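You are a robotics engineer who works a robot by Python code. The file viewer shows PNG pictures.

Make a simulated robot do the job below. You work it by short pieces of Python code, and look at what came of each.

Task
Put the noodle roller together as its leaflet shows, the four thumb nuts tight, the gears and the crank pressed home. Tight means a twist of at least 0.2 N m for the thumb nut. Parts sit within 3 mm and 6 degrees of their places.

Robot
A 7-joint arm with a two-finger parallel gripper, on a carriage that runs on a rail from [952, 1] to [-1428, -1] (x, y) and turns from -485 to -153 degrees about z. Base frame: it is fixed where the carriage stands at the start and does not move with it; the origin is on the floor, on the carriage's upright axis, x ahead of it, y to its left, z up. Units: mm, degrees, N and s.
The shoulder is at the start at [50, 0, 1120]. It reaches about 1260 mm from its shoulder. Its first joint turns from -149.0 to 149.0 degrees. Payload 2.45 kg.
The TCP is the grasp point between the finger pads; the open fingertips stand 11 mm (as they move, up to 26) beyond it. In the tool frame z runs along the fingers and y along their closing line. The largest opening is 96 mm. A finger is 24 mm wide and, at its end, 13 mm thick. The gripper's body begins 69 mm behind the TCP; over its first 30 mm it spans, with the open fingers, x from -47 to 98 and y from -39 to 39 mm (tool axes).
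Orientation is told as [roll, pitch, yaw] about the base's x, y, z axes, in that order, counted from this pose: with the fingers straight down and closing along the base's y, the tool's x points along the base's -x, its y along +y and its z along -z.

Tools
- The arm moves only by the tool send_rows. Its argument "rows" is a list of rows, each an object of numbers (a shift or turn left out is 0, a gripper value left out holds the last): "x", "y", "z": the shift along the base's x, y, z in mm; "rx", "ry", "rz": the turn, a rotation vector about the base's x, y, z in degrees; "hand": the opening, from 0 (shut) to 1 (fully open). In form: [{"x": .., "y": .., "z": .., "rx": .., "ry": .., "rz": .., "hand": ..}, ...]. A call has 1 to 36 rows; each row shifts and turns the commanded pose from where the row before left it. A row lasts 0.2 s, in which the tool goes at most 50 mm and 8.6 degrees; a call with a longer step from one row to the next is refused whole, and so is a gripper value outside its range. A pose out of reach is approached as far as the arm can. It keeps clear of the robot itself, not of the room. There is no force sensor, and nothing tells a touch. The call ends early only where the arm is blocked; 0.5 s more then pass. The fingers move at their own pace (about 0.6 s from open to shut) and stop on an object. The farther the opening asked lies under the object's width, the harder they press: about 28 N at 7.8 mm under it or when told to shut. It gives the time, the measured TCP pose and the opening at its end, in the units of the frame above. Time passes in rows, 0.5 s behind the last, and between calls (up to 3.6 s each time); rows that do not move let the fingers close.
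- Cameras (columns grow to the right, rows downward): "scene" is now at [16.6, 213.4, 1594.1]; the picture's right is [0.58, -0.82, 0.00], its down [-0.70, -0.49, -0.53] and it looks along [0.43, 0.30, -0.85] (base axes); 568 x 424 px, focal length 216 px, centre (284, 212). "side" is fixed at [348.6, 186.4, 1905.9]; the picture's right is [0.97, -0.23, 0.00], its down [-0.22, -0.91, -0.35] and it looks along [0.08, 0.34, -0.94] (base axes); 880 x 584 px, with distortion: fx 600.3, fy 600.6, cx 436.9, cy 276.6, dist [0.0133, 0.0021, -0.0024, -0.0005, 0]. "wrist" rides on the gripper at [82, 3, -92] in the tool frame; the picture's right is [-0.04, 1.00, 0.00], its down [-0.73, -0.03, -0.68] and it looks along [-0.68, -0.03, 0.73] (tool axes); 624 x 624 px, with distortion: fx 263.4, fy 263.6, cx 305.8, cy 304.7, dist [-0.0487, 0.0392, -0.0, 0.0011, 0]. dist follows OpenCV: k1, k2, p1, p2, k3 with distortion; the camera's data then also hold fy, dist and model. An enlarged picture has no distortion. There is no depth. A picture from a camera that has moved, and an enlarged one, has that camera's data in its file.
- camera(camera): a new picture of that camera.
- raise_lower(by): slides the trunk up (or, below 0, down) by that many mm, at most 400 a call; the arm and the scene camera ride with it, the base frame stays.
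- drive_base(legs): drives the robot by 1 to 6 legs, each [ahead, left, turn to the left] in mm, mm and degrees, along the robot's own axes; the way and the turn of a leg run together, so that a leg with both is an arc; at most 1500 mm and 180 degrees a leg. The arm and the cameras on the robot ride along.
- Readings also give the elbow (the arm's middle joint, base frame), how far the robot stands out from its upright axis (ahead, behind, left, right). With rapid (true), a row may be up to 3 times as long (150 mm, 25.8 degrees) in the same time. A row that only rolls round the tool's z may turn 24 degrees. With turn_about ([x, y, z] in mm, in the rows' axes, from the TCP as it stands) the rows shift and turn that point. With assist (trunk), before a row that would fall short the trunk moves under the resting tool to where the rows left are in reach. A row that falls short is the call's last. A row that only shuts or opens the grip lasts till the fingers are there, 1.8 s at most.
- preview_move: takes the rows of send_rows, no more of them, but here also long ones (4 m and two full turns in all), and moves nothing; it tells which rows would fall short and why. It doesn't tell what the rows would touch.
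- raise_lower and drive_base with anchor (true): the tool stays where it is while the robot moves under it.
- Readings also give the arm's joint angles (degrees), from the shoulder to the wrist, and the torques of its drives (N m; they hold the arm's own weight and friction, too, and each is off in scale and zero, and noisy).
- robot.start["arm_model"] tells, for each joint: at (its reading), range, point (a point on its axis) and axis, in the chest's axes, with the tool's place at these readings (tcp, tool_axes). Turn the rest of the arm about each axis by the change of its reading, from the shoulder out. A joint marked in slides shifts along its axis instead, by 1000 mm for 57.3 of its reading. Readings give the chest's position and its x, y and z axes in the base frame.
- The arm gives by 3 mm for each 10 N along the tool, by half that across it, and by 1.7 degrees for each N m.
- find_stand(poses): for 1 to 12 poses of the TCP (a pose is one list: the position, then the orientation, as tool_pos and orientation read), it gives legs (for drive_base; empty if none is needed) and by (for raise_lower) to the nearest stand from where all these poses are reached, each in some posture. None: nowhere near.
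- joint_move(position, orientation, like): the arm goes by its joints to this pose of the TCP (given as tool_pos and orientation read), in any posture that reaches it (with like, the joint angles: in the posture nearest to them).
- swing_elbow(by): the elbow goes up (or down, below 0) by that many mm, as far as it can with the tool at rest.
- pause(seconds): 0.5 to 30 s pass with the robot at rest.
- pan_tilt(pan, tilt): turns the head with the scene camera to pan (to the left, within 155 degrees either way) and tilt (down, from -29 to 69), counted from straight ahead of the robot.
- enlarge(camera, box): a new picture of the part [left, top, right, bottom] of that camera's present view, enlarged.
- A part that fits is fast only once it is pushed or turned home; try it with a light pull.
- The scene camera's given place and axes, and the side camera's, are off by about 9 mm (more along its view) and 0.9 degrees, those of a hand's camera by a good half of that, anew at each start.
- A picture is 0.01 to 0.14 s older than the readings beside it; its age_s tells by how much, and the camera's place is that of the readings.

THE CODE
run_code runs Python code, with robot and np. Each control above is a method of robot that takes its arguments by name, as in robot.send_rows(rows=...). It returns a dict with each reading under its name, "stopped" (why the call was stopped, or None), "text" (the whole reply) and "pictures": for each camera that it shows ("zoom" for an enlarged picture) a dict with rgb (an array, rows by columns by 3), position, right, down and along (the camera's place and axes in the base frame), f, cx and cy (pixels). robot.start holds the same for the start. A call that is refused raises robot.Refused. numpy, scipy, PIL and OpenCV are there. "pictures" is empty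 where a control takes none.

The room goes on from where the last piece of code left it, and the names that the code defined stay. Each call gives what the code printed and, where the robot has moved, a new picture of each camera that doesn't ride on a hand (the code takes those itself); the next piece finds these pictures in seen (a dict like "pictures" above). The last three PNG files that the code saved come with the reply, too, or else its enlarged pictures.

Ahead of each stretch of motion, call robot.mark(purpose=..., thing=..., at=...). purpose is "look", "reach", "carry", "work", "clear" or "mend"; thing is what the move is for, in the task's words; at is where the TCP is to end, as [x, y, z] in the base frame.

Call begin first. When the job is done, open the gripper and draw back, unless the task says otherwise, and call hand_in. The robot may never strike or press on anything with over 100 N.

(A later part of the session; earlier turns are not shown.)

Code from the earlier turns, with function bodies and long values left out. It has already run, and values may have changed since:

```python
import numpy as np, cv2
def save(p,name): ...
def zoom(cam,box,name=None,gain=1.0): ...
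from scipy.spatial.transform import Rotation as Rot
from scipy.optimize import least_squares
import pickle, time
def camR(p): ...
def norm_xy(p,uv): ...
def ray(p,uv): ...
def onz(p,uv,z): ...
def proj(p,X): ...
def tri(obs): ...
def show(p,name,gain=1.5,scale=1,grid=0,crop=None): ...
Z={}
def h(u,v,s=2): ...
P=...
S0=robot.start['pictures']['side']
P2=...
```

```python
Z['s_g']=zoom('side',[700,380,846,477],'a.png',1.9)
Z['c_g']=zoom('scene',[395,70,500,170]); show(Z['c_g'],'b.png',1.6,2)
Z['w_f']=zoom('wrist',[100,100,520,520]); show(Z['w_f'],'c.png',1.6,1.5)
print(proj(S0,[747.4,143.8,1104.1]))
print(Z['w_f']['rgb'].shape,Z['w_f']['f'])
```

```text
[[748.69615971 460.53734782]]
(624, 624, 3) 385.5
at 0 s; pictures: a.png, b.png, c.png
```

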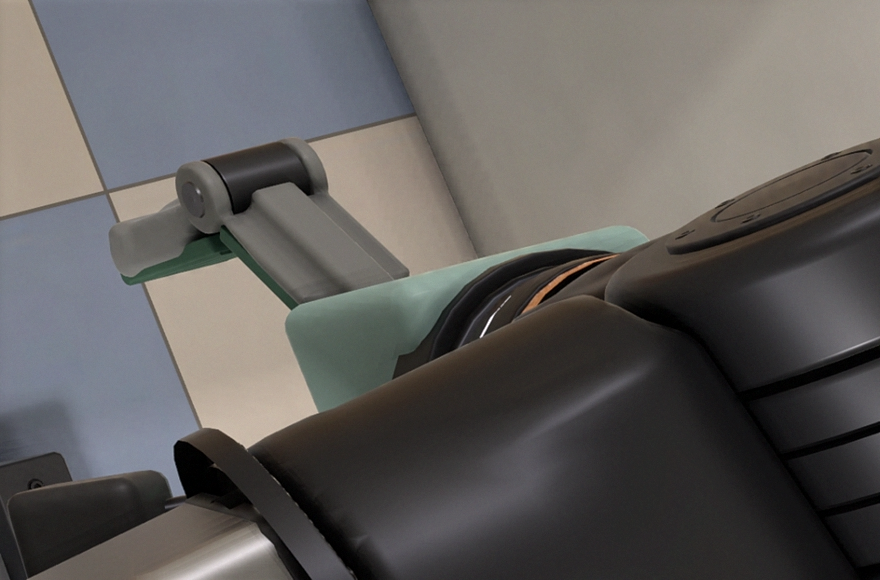

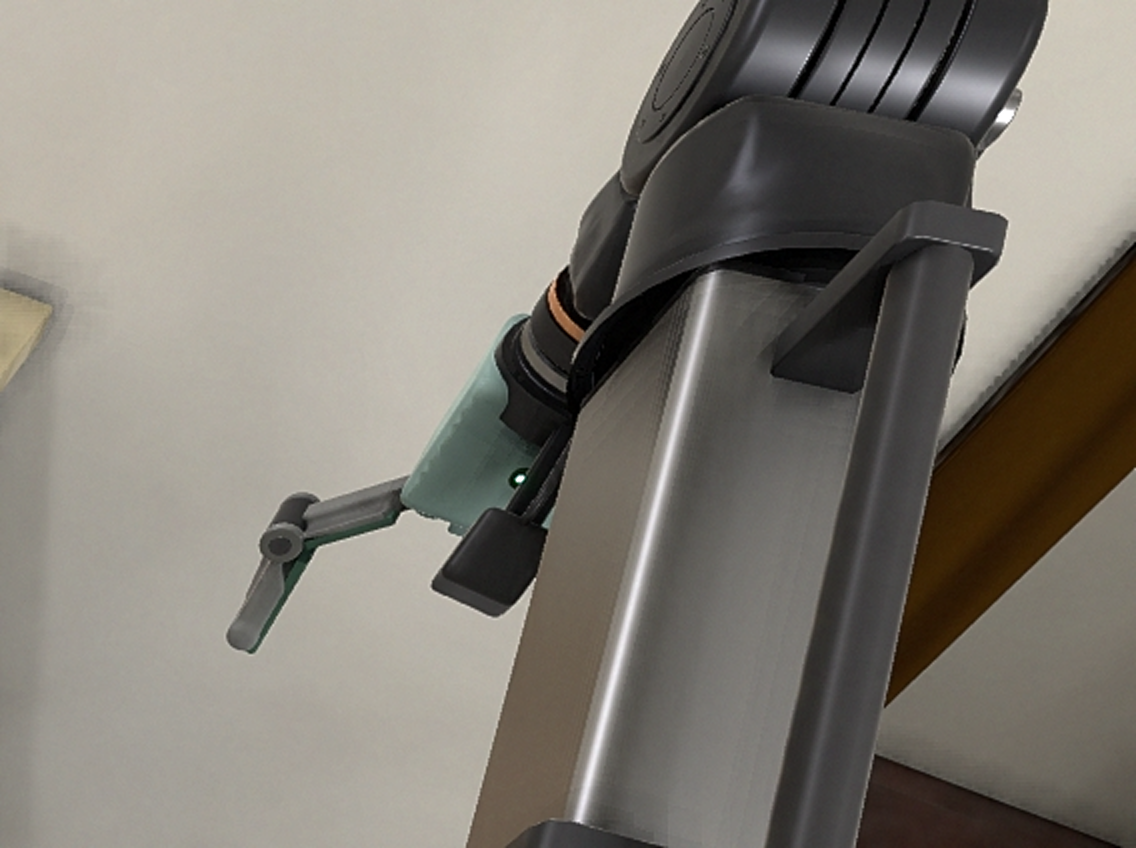

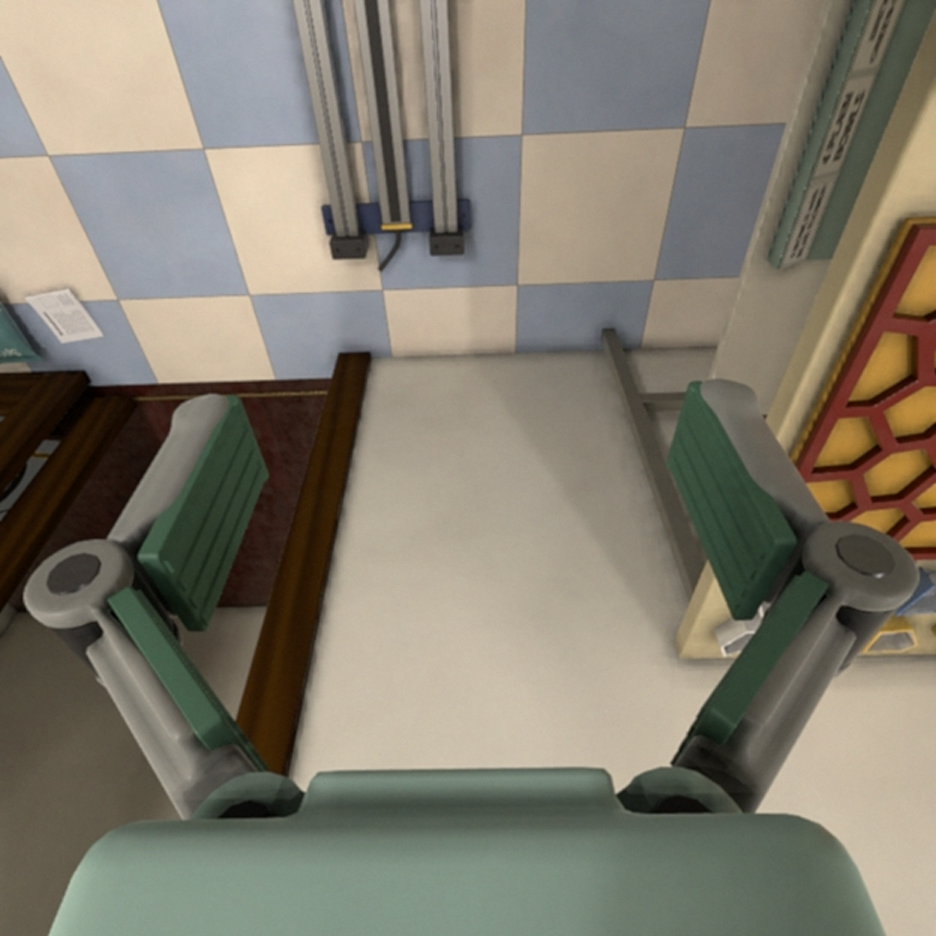

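```python
R0=np.diag([-1.,1,-1])
def RO(o): return Rot.from_euler('xyz',o,degrees=True).as_matrix()@R0
def OR(R): return Rot.from_matrix(R@R0).as_euler('xyz',degrees=True)
def RY(yaw,tilt=0):  # yaw about z, then tilt about the closing line
    return Rot.from_euler('z',yaw,degrees=True).as_matrix()@Rot.from_euler('y',tilt,degrees=True).as_matrix()@R0
class ST: pass
st=ST(); st.p=np.array(robot.start['tool_pos'],float); st.R=RO([0,0,0]); st.h=1.0; st.last=robot.start; st.log=[]
def rows_to(wps,v=40,w=7.5,ease=True,p0=None,Rs=None,h0=None):
    """wps: list of (pos,R,hand); one flowing path, eased at both ends"""
    P=[st.p.copy() if p0 is None else np.array(p0,float)];Rr=[st.R.copy() if Rs is None else Rs];H=[st.h if h0 is None else h0];T=[0.]
    for wp in wps:
        p,R,hd=wp[:3]; vv=wp[3] if len(wp)>3 else v
        p=P[-1] if p is None else np.array(p,float); R=Rr[-1] if R is None else R; hd=H[-1] if hd is None else hd
        d=max(np.linalg.norm(p-P[-1])/vv,np.degrees(Rot.from_matrix(R@Rr[-1].T).magnitude())/w,1e-3)
        P.append(p);Rr.append(R);H.append(hd);T.append(T[-1]+d)
    tot=T[-1]
    if ease and tot>2.5:
        n=int(np.ceil(tot+1.0)); s=np.ones(n); s[0]=0.55; s[-1]=0.45
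    else:
        n=max(1,int(np.ceil(tot-1e-6))); s=np.ones(n)
    ts=np.cumsum(s)/s.sum()*tot
    rows=[];pp=P[0];RR=Rr[0]
    for t in ts:
        i=min(max(np.searchsorted(T,t-1e-9),1),len(T)-1); a=(t-T[i-1])/(T[i]-T[i-1])
        p=P[i-1]+a*(P[i]-P[i-1]); R=Rot.from_rotvec(a*Rot.from_matrix(Rr[i]@Rr[i-1].T).as_rotvec()).as_matrix()@Rr[i-1]
        rv=np.degrees(Rot.from_matrix(R@RR.T).as_rotvec()); d=p-pp
        rows.append(dict(x=float(d[0]),y=float(d[1]),z=float(d[2]),rx=float(rv[0]),ry=float(rv[1]),rz=float(rv[2]),hand=float(np.clip(H[i-1]+a*(H[i]-H[i-1]),0,1))))
        pp=p;RR=R
    return rows
def send(rows,quiet=False,**kw):
    for i in range(0,len(rows),36):
        ch=rows[i:i+36]
        r=robot.send_rows(rows=ch,**kw)
        for q in ch:
            st.p=st.p+np.array([q.get('x',0),q.get('y',0),q.get('z',0)])
            st.R=Rot.from_rotvec(np.radians([q.get('rx',0),q.get('ry',0),q.get('rz',0)])).as_matrix()@st.R
            st.h=q.get('hand',st.h)
        st.last=r; st.log.append((st.p.copy(),st.R.copy(),st.h,{k:v for k,v in r.items() if k!='pictures'}))
        if r['stopped']:
            print('STOPPED',r['stopped'],r['text']); break
    if not quiet: rep()
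    return r
def rep():
    r=st.last; e=np.array(r['tool_pos'])-st.p
    er=np.degrees(Rot.from_matrix(RO(r['orientation'])@st.R.T).as_rotvec())
    print('t',r['time'],'pos',r['tool_pos'],'ori',r['orientation'],'w',r['gripper_width'],'| err',e.round(1),er.round(2),'| q',r['joint angles'],'tq',r['joint torques'],'chest z',r['chest position'][2])
def go(*wps,**kw):
    q=kw.pop('quiet',False)
    return send(rows_to(list(wps),**kw),quiet=q)
def W(mm): return mm/96.
V={}
def wview(name,boxes=()):
    r=robot.camera(camera='wrist'); p=r['pictures']['wrist']
    p['tcp']=np.array(st.last['tool_pos'],float); p['Rt']=RO(st.last['orientation']); p['cp']=st.p.copy(); p['cR']=st.R.copy(); p['w']=st.last['gripper_width']; p['pose']=name
    V[name]=p; return p
def wzoom(base,box,name=None):
    p=zoom('wrist',[int(round(b)) for b in box]); b=V[base]
    for k in ('tcp','Rt','cp','cR','w','pose'): p[k]=b[k]
    if name: V[name]=p
    return p
wview('v0')
wzoom('v0',[100,240,260,400],'v0_fl'); wzoom('v0',[370,240,530,400],'v0_fr'); wzoom('v0',[440,60,624,400],'v0_t')
rows=rows_to([([590,440,1060],RY(30),W(70))])
print(robot.preview_move(rows=rows)['text'])
robot.mark(purpose='reach',thing='lower bearing block',at=[509,552,825])
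r=send(rows); print(r['text']); print(r['pictures'].keys())
p=wview('v1'); show(p,'a.png',1.5,1.5)
```

```text
every row is in reach
t 2.6 pos [588.6, 439.9, 1059.8] ori [0.0, 0.2, 29.9] w 69.6 | err [-1.4 -0.1 -0.2] [-0.1   0.17 -0.1 ] | q [-39.2, 102.6, 6.0, 8.5, 0.1, -102.8, 9.3] tq [1.3, 25.08, 6.84, 6.13, -0.13, 0.09, -0.19] chest z 1119.5
time: 2.6
tool_pos: [588.6, 439.9, 1059.8]
orientation: [0.0, 0.2, 29.9]
gripper_width: 69.6
joint angles: [-39.2, 102.6, 6.0, 8.5, 0.1, -102.8, 9.3]
joint torques: [1.3, 25.08, 6.84, 6.13, -0.13, 0.09, -0.19]
elbow: [514.7, 378.2, 1253.8]
joints allow a turn about the tool's z of: [160.0, -180.0]
trunk travel left (down, up): [-625.0, 85.0]
robot x, y, heading: [-1.1, 4.2, -0.0]
stands out: [1162.0, 1638.0, 493.0, 218.0]
chest position: [-1.0, 0.7, 1119.5]
chest axes: [[1.0, 0.0, 0.0], [0.0, 1.0, 0.0], [0.0, 0.0, 1.0]]
head pan, tilt: [35.1, 58.3]
dict_keys([])
at 3 s; pictures: scene, side, a.png
```

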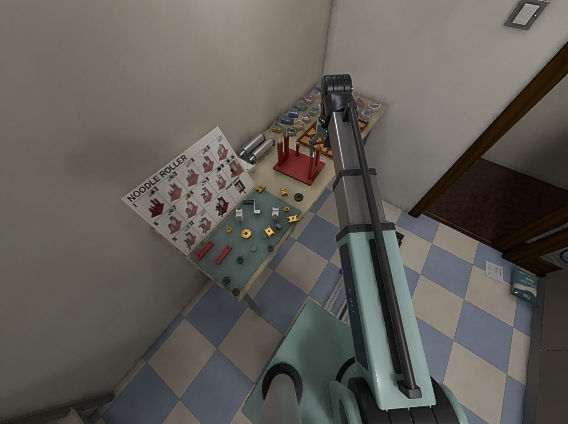

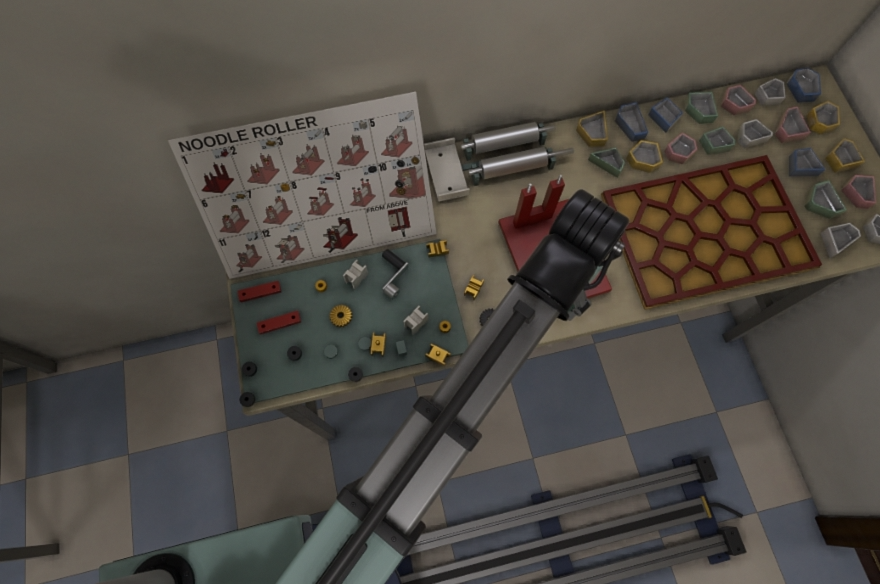

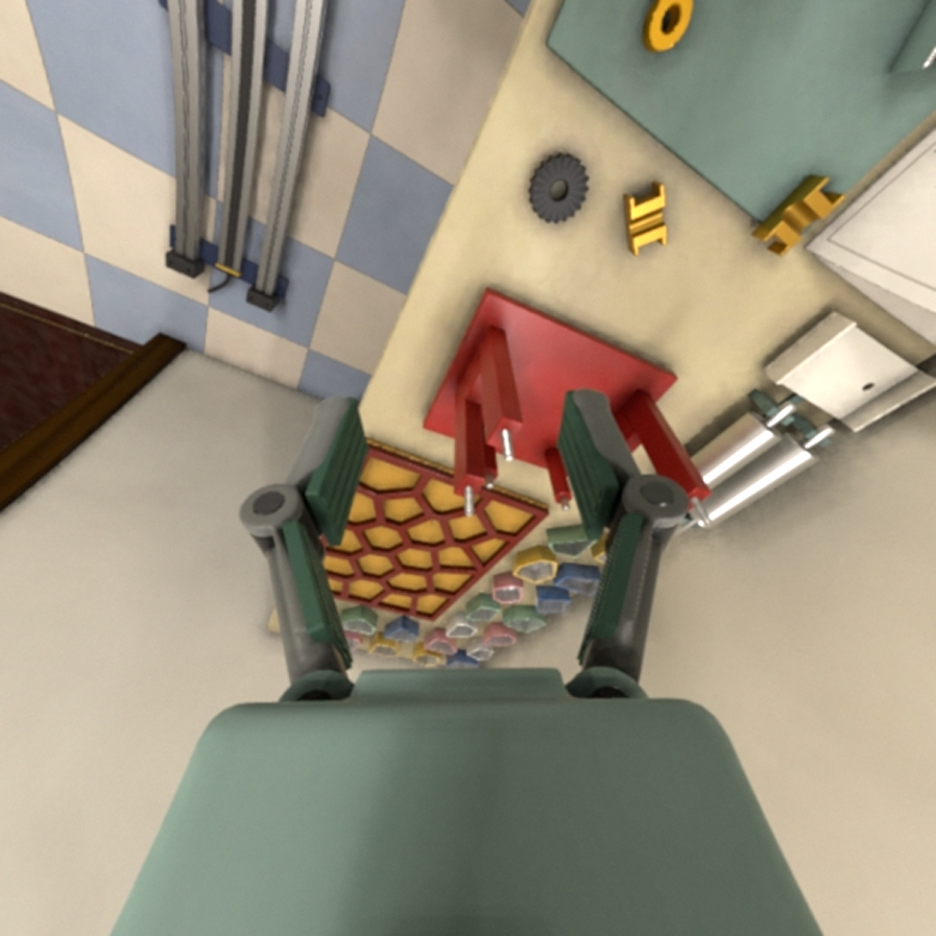

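```python
TILES={}
def tiles(name,region=(0,0,624,468),size=156,cam='wrist'):
    L=TILES.setdefault(name,[]); l,t,r_,b=region
    nx=max(1,int(np.ceil((r_-l-8)/(size-8)))); ny=max(1,int(np.ceil((b-t-8)/(size-8))))
    for y in (np.linspace(t,b-size,ny) if ny>1 else [(t+b-size)/2]):
        for x in (np.linspace(l,r_-size,nx) if nx>1 else [(l+r_-size)/2]):
            x=min(max(x,0),624-size);y=min(max(y,0),624-size)
            L.append(wzoom(name,[x,y,x+size,y+size]))
def render(name,Rv,f,w,hh):
    """virtual pinhole camera at the same centre; Rv = its axes in the real camera's axes"""
    base=V[name]; u,v=np.meshgrid(np.arange(w),np.arange(hh)); cx,cy=(w-1)/2,(hh-1)/2
    D=np.stack([(u-cx)/f,(v-cy)/f,np.ones_like(u,float)],-1)@Rv.T
    x=D[...,0]/D[...,2];y=D[...,1]/D[...,2]
    if 'dist' in base:
        k1,k2,p1,p2,k3=base['dist']; r2=x*x+y*y; s=1+k1*r2+k2*r2**2
        xd,yd=x*s+2*p1*x*y+p2*(r2+2*x*x), y*s+p1*(r2+2*y*y)+2*p2*x*y
    else: xd,yd=x,y
    out=cv2.remap(np.asarray(base['rgb']),(base['f']*xd+base['cx']-PO).astype('f4'),(base.get('fy',base['f'])*yd+base['cy']-PO).astype('f4'),cv2.INTER_CUBIC)
    best=np.zeros((hh,w))
    for t in TILES.get(name,[]):
        mx=(t['f']*x+t['cx']-PO).astype('f4');my=(t['f']*y+t['cy']-PO).astype('f4'); H_,W_=t['rgb'].shape[:2]
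        mg=np.minimum(np.minimum(mx,W_-1-mx),np.minimum(my,H_-1-my))
        sc=np.where(mg>2,round(t['f']/200)*1000+mg,0); m=sc>best
        if m.any():
            out[m]=cv2.remap(np.asarray(t['rgb']),mx,my,cv2.INTER_CUBIC)[m]; best=np.maximum(best,sc)
    return out,cx,cy
PO=0.0
def lookR(d,up=None):
    z=d/np.linalg.norm(d); y=np.array([0,1.,0]) if up is None else up; x=np.cross(y,z); x/=np.linalg.norm(x); return np.stack([x,np.cross(z,x),z],1)
CR={}
def crop(name,uv=None,X=None,f=1500,w=900,hh=700,out=None,gain=1.3,key=None,flip=False):
    base=V[name]
    if X is not None:
        c,Rc=campose(name); d=Rc.T@(np.array(X,float)-c)
    else:
        n=norm_xy(base,uv)[0]; d=np.array([n[0],n[1],1.])
    Rv=lookR(d,np.array([0,-1.,0]) if flip else None); im,cx,cy=render(name,Rv,f,w,hh)
    c=dict(rgb=im,f=f,cx=cx,cy=cy,Rv=Rv,view=name)
    if out: show(c,out,gain)
    CR[key or out]=c
    return c
def campose(name): return np.array(V[name]['position'],float),camR(V[name])
t0=time.time(); tiles('v1',(130,0,624,400)); print(time.time()-t0)
crop('v1',uv=(360,270),f=1000,w=1000,hh=800,out='a.png',key='v1a')
crop('v1',uv=(450,140),f=1300,w=1000,hh=800,out='b.png',key='v1b')
for n in ['v0','v1']:
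    p=V[n]; print(p['Rt'].T@(p['position']-p['tcp']), (p['Rt'].T@camR(p)).round(4))
print(TILES['v1'][0]['f'],TILES['v1'][0]['cx'],TILES['v1'][0]['cy'])
```

```text
17.612213611602783
[ 82.16061985   4.2        -91.9567428 ] [[-0.0407 -0.7323 -0.6798]
 [ 0.9992 -0.0292 -0.0284]
 [ 0.001  -0.6804  0.7328]]
[ 81.2230755    3.14625318 -92.5170422 ] [[-4.010e-02 -7.331e-01 -6.789e-01]
 [ 9.992e-01 -2.890e-02 -2.790e-02]
 [ 8.000e-04 -6.795e-01  7.337e-01]]
1035.6 702.9 1203.5
at 3 s; pictures: a.png, b.png
```

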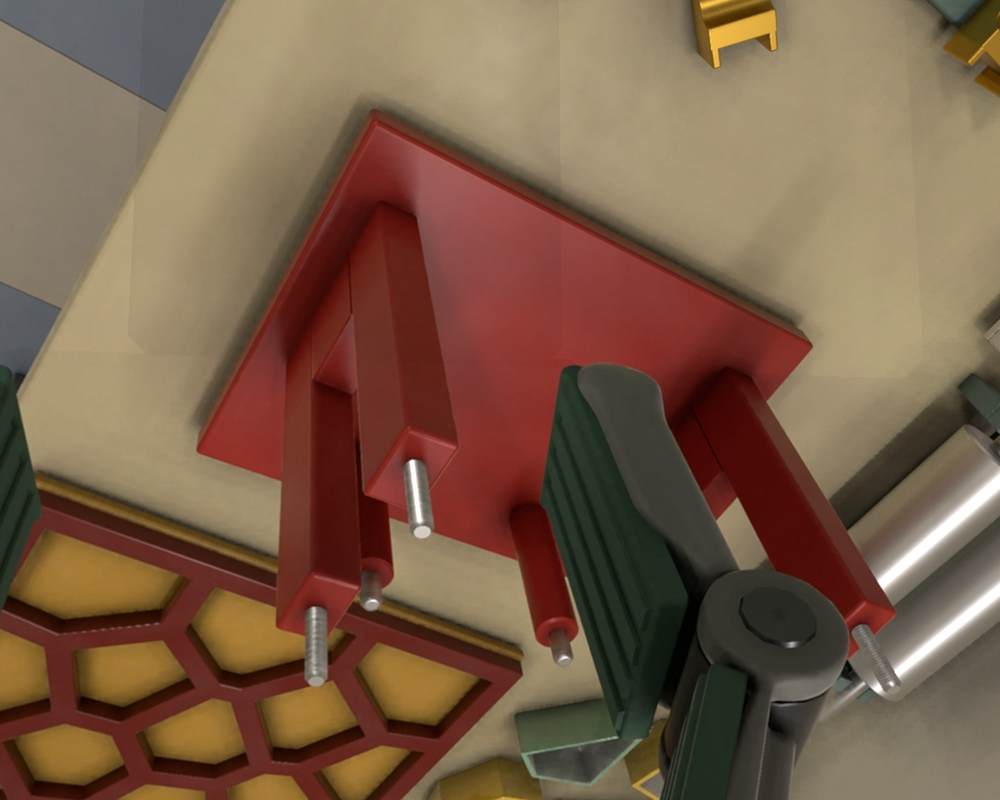

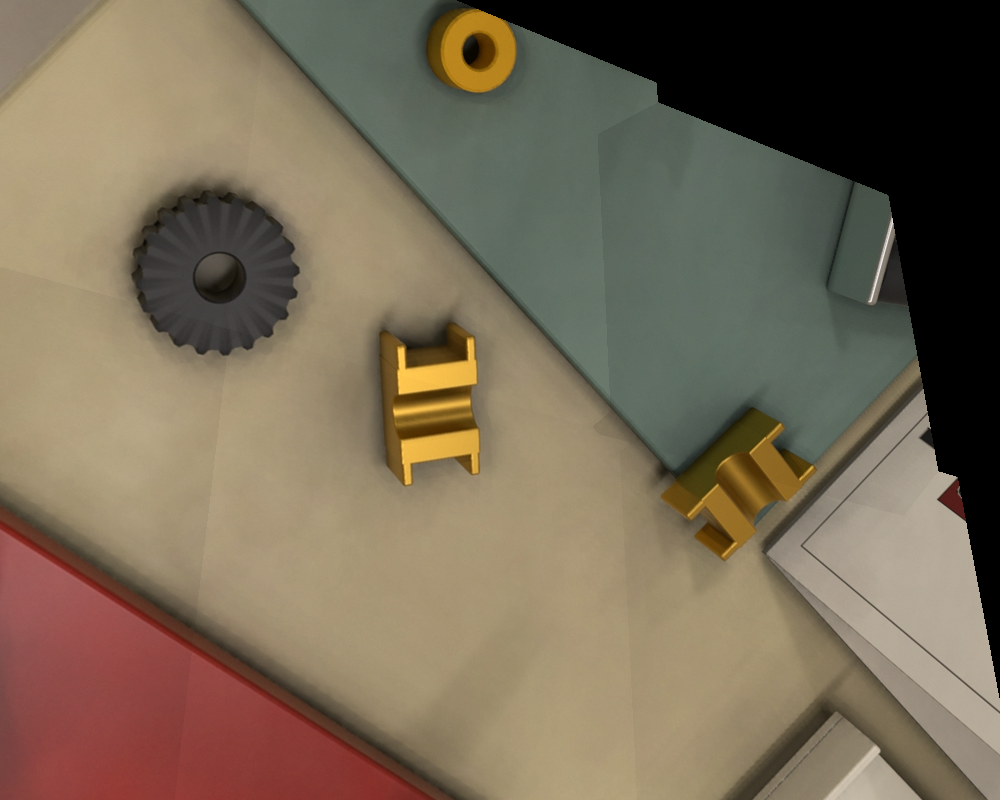

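```python
def cray(key,uv):
    c=CR[key] if isinstance(key,str) else key
    o,Rc=campose(c['view']); d=Rc@c['Rv']@np.array([(uv[0]-c['cx'])/c['f'],(uv[1]-c['cy'])/c['f'],1]); return o,d/np.linalg.norm(d)
def anyray(p,uv):
    return cray(p,uv) if (isinstance(p,str) or 'Rv' in p) else ray(p,uv)
def tri(obs):
    A=np.zeros((3,3));b=np.zeros(3);rs=[anyray(p,uv) for p,uv in obs]
    for o,d in rs:
        M=np.eye(3)-np.outer(d,d);A+=M;b+=M@o
    X=np.linalg.solve(A,b)
    return X,[round(float(np.linalg.norm(np.cross(X-o,d))),2) for o,d in rs]
def onz(p,uv,z):
    o,d=anyray(p,uv); return o+d*(z-o[2])/d[2]
for k,uv in dict(studNL=(422,532),studNR=(316,681),studFL=(890,690),pinN=(371,605),pinF=(564,660),cNL=(375,119),cNR=(197,451),cFL=(811,346)).items():
    X,e=tri([P[k][0],('v1a',uv)]); print(k,X.round(1),e, tri(P[k])[0].round(1))
for k,uv in dict(gearK=(219,277),ring1=(479,51),lb1=(475,473)).items():
    X,e=tri([P2[k][0],('v1b',uv)]); print(k,X.round(1),e, tri(P2[k])[0].round(1))
pts=[onz('v1b',uv,805) for uv in [(401,346),(471,337),(476,473),(408,484)]]
print(np.round(pts,1),np.mean(pts,0))
```

```text
studNL [632.8 490.5 997.4] [2.3, 2.3] [644.5 502.2 962.7]
studNR [691.9 498.  989.3] [2.98, 2.98] [702.5 506.1 963. ]
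studFL [625.8 649.3 988.9] [1.48, 1.48] [631.5 665.5 963.4]
pinN [725.6 537.9 919.7] [2.69, 2.69] [738.1 548.7 889. ]
pinF [719.3 617.4 919.4] [1.19, 1.19] [731.  631.9 889.8]
cNL [613.6 478.7 801.8] [4.65, 4.65] [609.8 475.9 805.2]
cNR [760.3 483.4 829.3] [3.8, 3.8] [769.6 488.5 803.5]
cFL [588.3 662.8 844.9] [2.64, 2.64] [594.6 684.  802.9]
gearK [528.4 494.2 778.8] [3.78, 3.78] [525.7 488.  795.1]
ring1 [435.4 491.3 813.3] [4.48, 4.48] [435.5 491.2 806.4]
lb1 [513.4 568.8 835.6] [4.93, 4.93] [513.7 578.4 805.4]
[[505.7 542.9 805. ]
 [489.3 556.6 805. ]
 [516.8 589.3 805. ]
 [533.3 575.4 805. ]] [511.2976876  566.03642833 805.        ]
at 3 s; pictures: none, as the robot has not moved
```

```python
go(([510,560,930],RY(51),W(50)))
p=wview('v2'); show(p,'a.png',1.3,1.5); tiles('v2',(0,0,624,468))
print(p['Rt'].T@(p['position']-p['tcp']), p['cR'].T@(p['position']-p['cp']))
```

```text
t 4.7 pos [508.4, 561.5, 930.0] ori [-0.1, 0.1, 50.9] w 50.6 | err [-1.6  1.5  0. ] [-0.14 -0.01 -0.1 ] | q [-50.8, 92.1, 6.4, 8.8, -0.1, -92.2, -0.2] tq [1.33, 26.25, 1.02, 1.27, -0.27, -0.04, -0.19] chest z 1119.5
[ 79.61422893   4.20785246 -93.86867704] [ 79.28373173   6.69775203 -94.        ]
at 5 s; pictures: scene, side, a.png
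```

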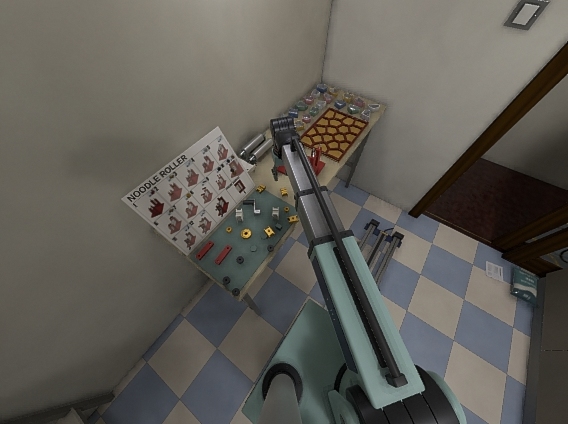

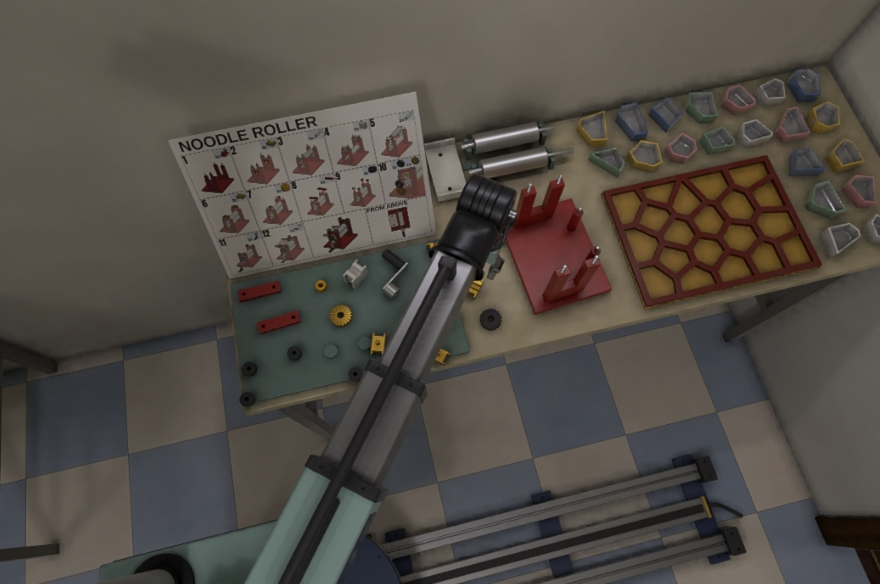

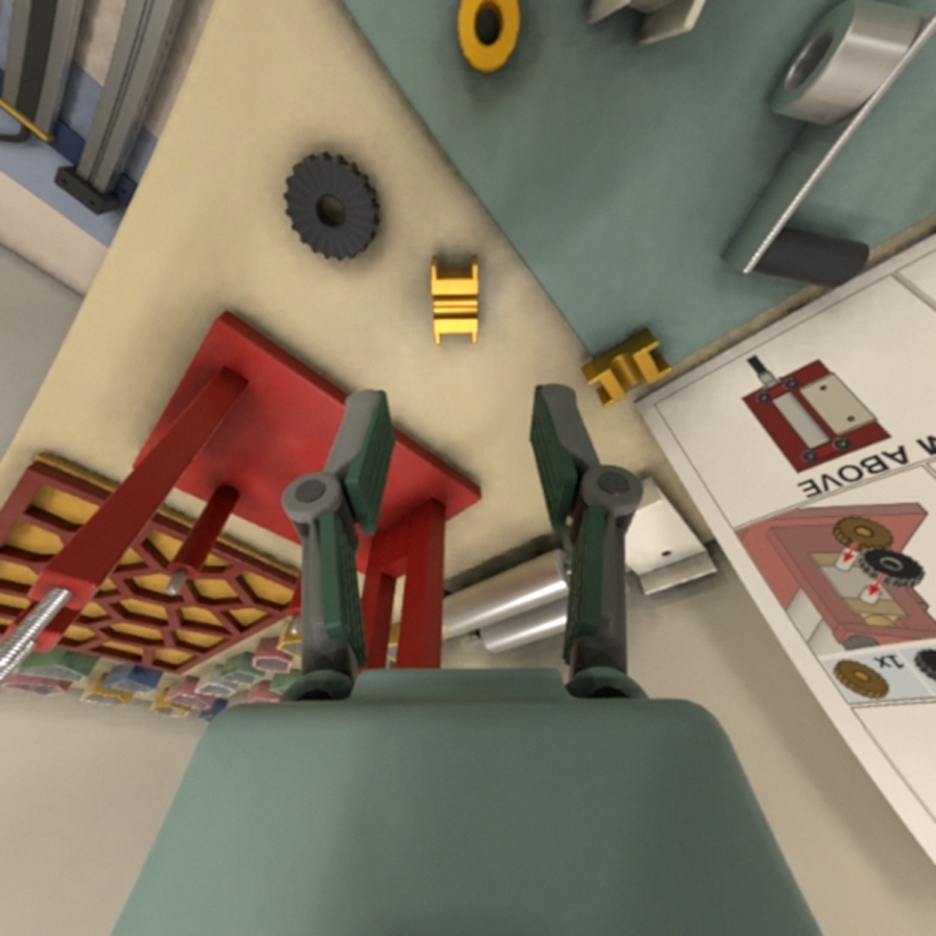

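```python
r=robot.camera(camera='wrist'); print(r['text']); print(r.keys()); print(r['pictures']['wrist']['position'],V['v2']['position'])
for n in ['v1','v2']:
    print(np.array([t['position'] for t in TILES[n]])[[0,1,2,-1]],V[n]['position'],V[n]['along'],TILES[n][-1]['along'])
crop('v2',uv=(270,170),f=1100,w=1100,hh=800,out='a.png',key='v2a')
crop('v2',uv=(140,310),f=900,w=1100,hh=800,out='b.png',key='v2b')
crop('v2',uv=(470,270),f=900,w=1100,hh=900,out='c.png',key='v2c')
```

```text
taken
dict_keys(['stopped', 'text', 'taken', 'pictures'])
[ 454.9  502.6 1024. ] [ 454.9  502.6 1024. ]
[[ 516.9  402.3 1152.6]
 [ 516.9  402.3 1152.6]
 [ 516.9  402.3 1152.6]
 [ 516.9  402.3 1152.6]] [ 516.9  402.3 1152.6] [ 0.6002  0.313  -0.736 ] [ 0.6002  0.313  -0.736 ]
[[ 454.9  502.6 1024. ]
 [ 454.9  502.6 1024. ]
 [ 454.9  502.6 1024. ]
 [ 454.9  502.6 1024. ]] [ 454.9  502.6 1024. ] [ 0.4482  0.5074 -0.736 ] [ 0.4482  0.5074 -0.736 ]
at 5 s; pictures: a.png, b.png, c.png
```

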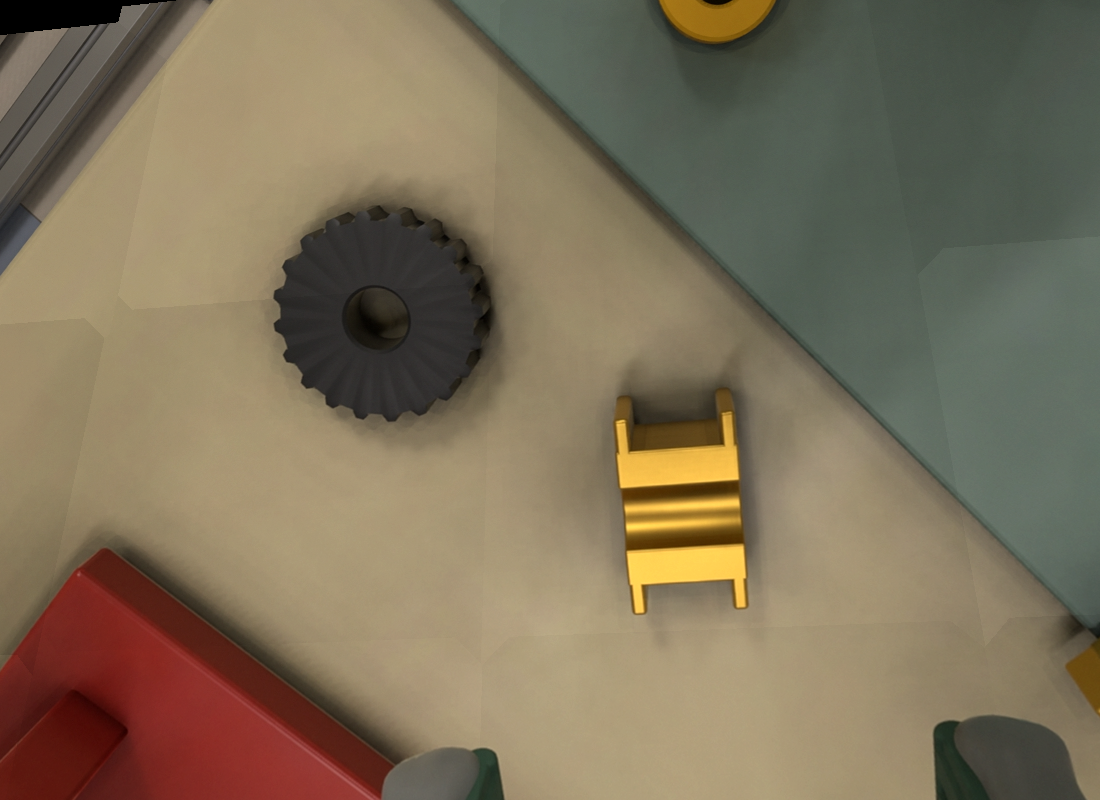

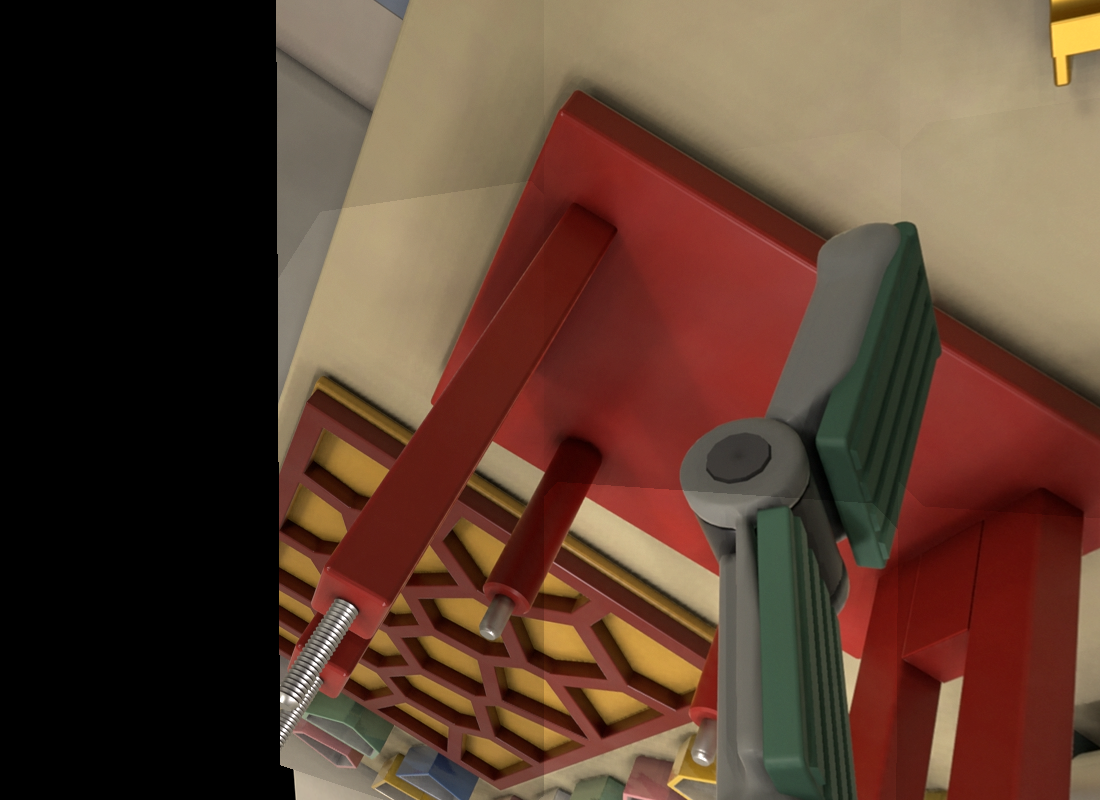

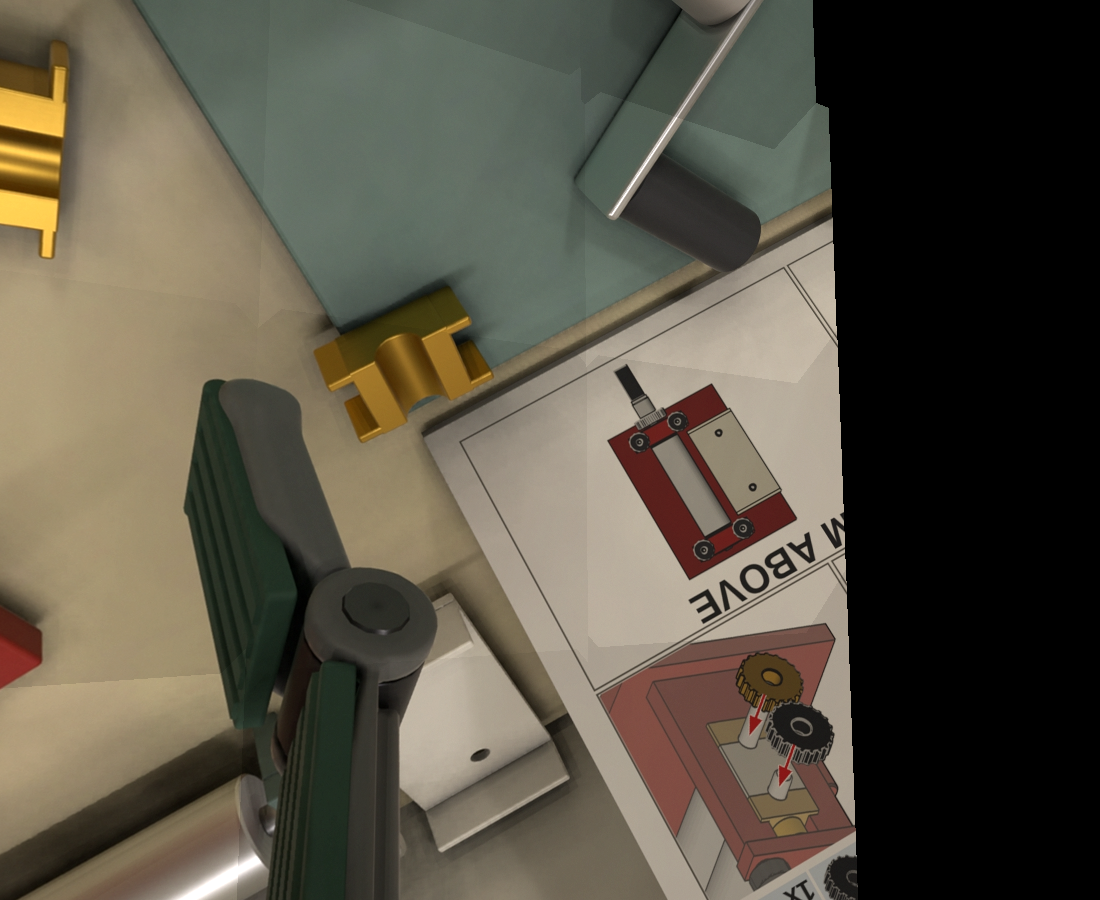

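```python
V['side']=S0; V['scene']=robot.start['pictures']['scene']
def bearing(p,uv):
    """(view name, unit ray in that camera's own axes)"""
    if isinstance(p,str): p=CR[p]
    if 'Rv' in p:
        d=p['Rv']@np.array([(uv[0]-p['cx'])/p['f'],(uv[1]-p['cy'])/p['f'],1]); return p['view'],d/np.linalg.norm(d),p['f']
    n=norm_xy(p,uv)[0]; d=np.array([n[0],n[1],1]); 
    nm=p.get('pose') or ('side' if abs(p['position'][2]-1905.9)<1 else 'scene')
    return nm,d/np.linalg.norm(d),p['f']
OBS={}
def add(p,sig=1.5,**kw):
    for k,uv in kw.items():
        nm,d,f=bearing(p,uv); OBS[(k,nm)]=(d,sig/f)
for D in (P,P2):
    for k,o in D.items():
        if k in('matc',): continue
        for p,uv in o: add(p,1.2,**{k:uv})
for k in [k for k in OBS if k[0] in('lb1','lb2')]: del OBS[k]
add('v1a',studNL=(422,532),studNR=(316,681),studFL=(890,690),pinN=(371,605),pinF=(564,660),cNL=(375,119),cNR=(197,451),cFL=(811,346),puz=(521,673),
    tNL1=(411,428),tNL2=(457,446),tNL4=(364,494),tNR1=(313,571),tNR2=(360,587),tNR4=(277,627),tFL1=(864,601),tFL2=(895,613))
add(Z['s_base2'],tNL1=(411,282),tNL2=(391,237),tNL4=(487,259),tNR1=(587,229),tNR2=(568,183),tNR4=(663,205))
add(Z['s_base1'],tFL1=(210,188),tFL2=(192,147),puz=(683,155))
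add('v1b',gearK=(219,277),ring1=(479,51),a1=(401,347),a2=(471,338),a3=(476,473),a4=(408,484),leafc=(802,547),b1=(692,517),b2=(782,426),b3=(815,468),b4=(725,558))
add('v2a',gearK=(377,318),a1=(621,421),a2=(728,414),a3=(741,606),a4=(640,612),cNL=(79,572))
add('v2b',cNL=(563,111),cNR=(432,402),pinN=(489,634),pinF=(703,759),tNL1=(328,569),tNL2=(387,603))
add('v2c',leafc=(461,442),cFL=(41,659),b1=(331,389),b2=(470,320),b3=(492,375),b4=(364,440),trayF=(480,754),leaf2=(597,691),leaf3=(788,267))
add(Z['s_r'],a1=(359,401),a2=(301,377),a3=(355,269),a4=(412,294),b1=(204,120),b2=(83,141),b3=(71,86),b4=(191,64),leafc=(101,11))
add(Z['s_roll'],trayF=(112,236))
MC0=np.array([82.,3,-92]); MR0=V['v0']['cR'].T@camR(V['v0'])
def rv(x): return Rot.from_rotvec(np.radians(x)).as_matrix()
def BA(views,verbose=True):
    global MC,MR,POSE,LM,TOOL
    cnt={}
    for (k,n) in OBS:
        if n in views or n in('side','scene'): cnt[k]=cnt.get(k,0)+1
    names=[k for k in cnt if cnt[k]>=2]
    ob=[(k,n,d,s) for (k,n),(d,s) in OBS.items() if k in names and (n in views or n in('side','scene'))]
    X0=[]
    for k in names:
        A=np.zeros((3,3));b=np.zeros(3)
        for kk,n,d,s in ob:
            if kk==k:
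                o=np.array(V[n]['position']);dd=camR(V[n])@d;M=np.eye(3)-np.outer(dd,dd);A+=M;b+=M@o
        X0.append(np.linalg.solve(A+1e-4*np.diag([0,0,1]),b+1e-4*np.array([0,0,820])))
    nv=len(views); idx={k:i for i,k in enumerate(names)}
    def unpack(x):
        mc=MC0+x[:3];mr=rv(x[3:6])@MR0;pose={};tool={}
        for j,n in enumerate(['side','scene']):
            pose[n]=(V[n]['position']+x[6+6*j:9+6*j],rv(x[9+6*j:12+6*j])@camR(V[n]))
        for j,n in enumerate(views):
            o=18+6*j; tp=V[n]['tcp']+x[o:o+3]; tR=rv(x[o+3:o+6])@V[n]['Rt']; tool[n]=(tp,tR); pose[n]=(tp+tR@mc,tR@mr)
        return mc,mr,pose,tool,x[18+6*nv:].reshape(-1,3)
    def res(x,parts=False):
        mc,mr,pose,tool,X=unpack(x); R_=[]
        for k,n,d,s in ob:
            o,Rc=pose[n]; e=Rc.T@(X[idx[k]]-o); e/=np.linalg.norm(e); R_.append((e-d)/s)
        if parts: return R_
        R_+= [x[:3]/3.5,x[3:6]/0.35,x[6:9]/6,x[9:12]/0.55,x[12:15]/6,x[15:18]/0.55]
        for n in views:
            tp,tR=tool[n]; p=V[n]
            R_.append((tp-p['tcp'])/0.7); R_.append(np.degrees(Rot.from_matrix(tR@p['Rt'].T).as_rotvec())/0.1)
            R_.append((tp+tR@MC0-p['position'])/1.0); R_.append(np.degrees(Rot.from_matrix(tR@MR0@camR(p).T).as_rotvec())/0.15)
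        R_+=EXTRA(dict(zip(names,X)),mc,mr)
        return np.concatenate([np.atleast_1d(a) for a in R_])
    x0=np.concatenate([np.zeros(18+6*nv),np.ravel(X0)])
    s=least_squares(res,x0,loss='soft_l1',f_scale=2,x_scale='jac')
    MC,MR,POSE,TOOL,X=unpack(s.x); LM=dict(zip(names,X))
    if verbose:
        C=np.linalg.inv(s.jac.T@s.jac); sd=np.sqrt(np.diag(C))
        print('mount',s.x[:6].round(2),sd[:6].round(2)); print('side',s.x[6:12].round(2),'scene',s.x[12:18].round(2))
        for j,n in enumerate(views): print(n,'vs read',s.x[18+6*j:24+6*j].round(2),'vs cmd',(TOOL[n][0]-V[n]['cp']).round(2),np.degrees(Rot.from_matrix(TOOL[n][1]@V[n]['cR'].T).as_rotvec()).round(2))
        for (k,n,d,sg),e in zip(ob,res(s.x,True)):
            if np.linalg.norm(e)>2.2: print(' big',k,n,np.linalg.norm(e).round(1))
        for k in names: print(k,LM[k].round(1),sd[18+6*nv+3*idx[k]:][:3].round(1))
def EXTRA(L,mc,mr):
    R_=[]
    for grp in (['studFL','studFR','studNL','studNR'],['cFL','cFR','cNL','cNR'],['pinF','pinN'],['a1','a2','a3','a4'],['tNL1','tNL2','tNL4','tNR1','tNR2','tNR4','tFL1','tFL2'],['nut1','nut2','nut3','nut4']):
        z=np.array([L[k][2] for k in grp if k in L]); R_.append((z-z.mean())/0.25)
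    return R_
BA(['v1','v2'])
```

```text
mount [ 4.69 -0.72  3.71  0.   -0.26 -0.1 ] [2.74 2.25 3.6  0.15 0.18 0.25]
side [-1.31  1.24  6.3   0.16  0.04 -0.17] scene [ 4.71 -1.62  4.18  0.14  0.05  0.  ]
v1 vs read [-0.07  0.29 -0.03  0.02  0.01 -0.  ] vs cmd [-1.47  0.19 -0.23] [-0.08  0.19 -0.1 ]
v2 vs read [ 0.4   0.58  0.72 -0.04 -0.    0.06] vs cmd [-1.2   2.08  0.72] [-0.18 -0.02 -0.04]
 big a2 side 2.3
studFL [630.7 664.1 973.9] [3.3 3.5 4.1]
studFR [688.4 668.4 973.9] [3.6 3.6 4.1]
studNL [642.5 501.5 973.9] [3.1 2.9 4.1]
studNR [700.2 505.5 973.9] [3.4 3.  4.1]
pinF [729.7 631.5 899.4] [3.7 3.6 4.3]
pinN [736.2 548.1 899.4] [3.6 3.3 4.3]
cFL [593.5 682.9 815.1] [3.3 3.7 4.6]
cFR [751.5 694.5 815.1] [4.  4.  4.6]
cNL [608.4 476.6 815.1] [3.  2.9 4.6]
cNR [766.6 488.2 815.1] [3.8 3.3 4.6]
gearK [523.4 486.7 810.5] [2.8 2.7 4.6]
ring1 [434.4 490.7 819.9] [2.5 2.7 4.7]
peg1 [408.4 441.1 831.6] [2.5 2.6 5.2]
peg2 [304.4 486.  832.7] [2.4 2.8 5.4]
gearB [245.9 558.1 817.8] [2.5 3.1 5.6]
nut1 [252.6 439.3 823.3] [2.3 2.6 5.7]
nut2 [149.4 504.4 823.3] [2.5 3.  5.7]
nut3 [ 64.7 494.6 823.3] [2.8 3.1 5.7]
nut4 [ 54.3 440.2 823.3] [2.8 2.9 5.7]
barh [100.  570.7 817. ] [2.8 3.5 6.5]
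cyl1 [215.1 494.4 812.6] [2.4 2.9 6.1]
puz [821.5 695.8 814.8] [4.5 4.5 5.4]
tNL1 [632.4 493.4 949.9] [3.1 2.9 4.1]
tNL2 [631.3 507.3 949.9] [3.1 2.9 4.1]
tNL4 [656.1 494.8 949.9] [3.2 2.9 4.1]
tNR1 [686.7 496.9 949.9] [3.3 3.  4.1]
tNR2 [686.1 511.6 949.9] [3.3 3.  4.1]
tNR4 [710.5 498.9 949.9] [3.4 3.1 4.1]
tFL1 [620.5 655.9 949.9] [3.3 3.5 4.1]
tFL2 [619.4 670.5 949.9] [3.3 3.5 4.1]
a1 [503.  534.3 816.3] [2.8 2.9 4.6]
a2 [487.4 547.5 816.3] [2.7 2.9 4.6]
a3 [513.6 578.4 816.3] [2.9 3.1 4.6]
a4 [529.2 565.4 816.3] [2.9 3.1 4.6]
leafc [454.9 690.9 809.7] [2.9 3.6 4.7]
b1 [477.2 636.6 827.2] [2.9 3.4 4.7]
b2 [437.  640.1 823.9] [2.8 3.4 4.7]
b3 [437.8 659.9 824.6] [2.8 3.4 4.7]
b4 [478.  658.1 825.4] [2.9 3.5 4.7]
trayF [514.5 860.1 812.1] [3.5 4.5 4.8]
at 5 s; pictures: none, as the robot has not moved
```

```python
TILES['v0']=[V['v0_fl'],V['v0_fr'],V['v0_t']]
def campose(name):
    if name in POSE: return POSE[name]
    p=V[name]
    if 'tcp' in p: return p['tcp']+p['Rt']@MC,p['Rt']@MR
    return np.array(p['position'],float),camR(p)
def pair(name,uvl,uvr,out,f=1700,gain=1.8):
    a=crop(name,uv=uvl,f=f,w=560,hh=760,key=name+'L'); b=crop(name,uv=uvr,f=f,w=560,hh=760,key=name+'R')
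    show(dict(rgb=np.hstack([a['rgb'],b['rgb']])),out,gain)
pair('v0',(168,330),(455,325),'a.png'); pair('v1',(205,315),(410,312),'b.png'); pair('v2',(228,308),(388,305),'c.png')
```

```text
at 5 s; pictures: a.png, b.png, c.png
```

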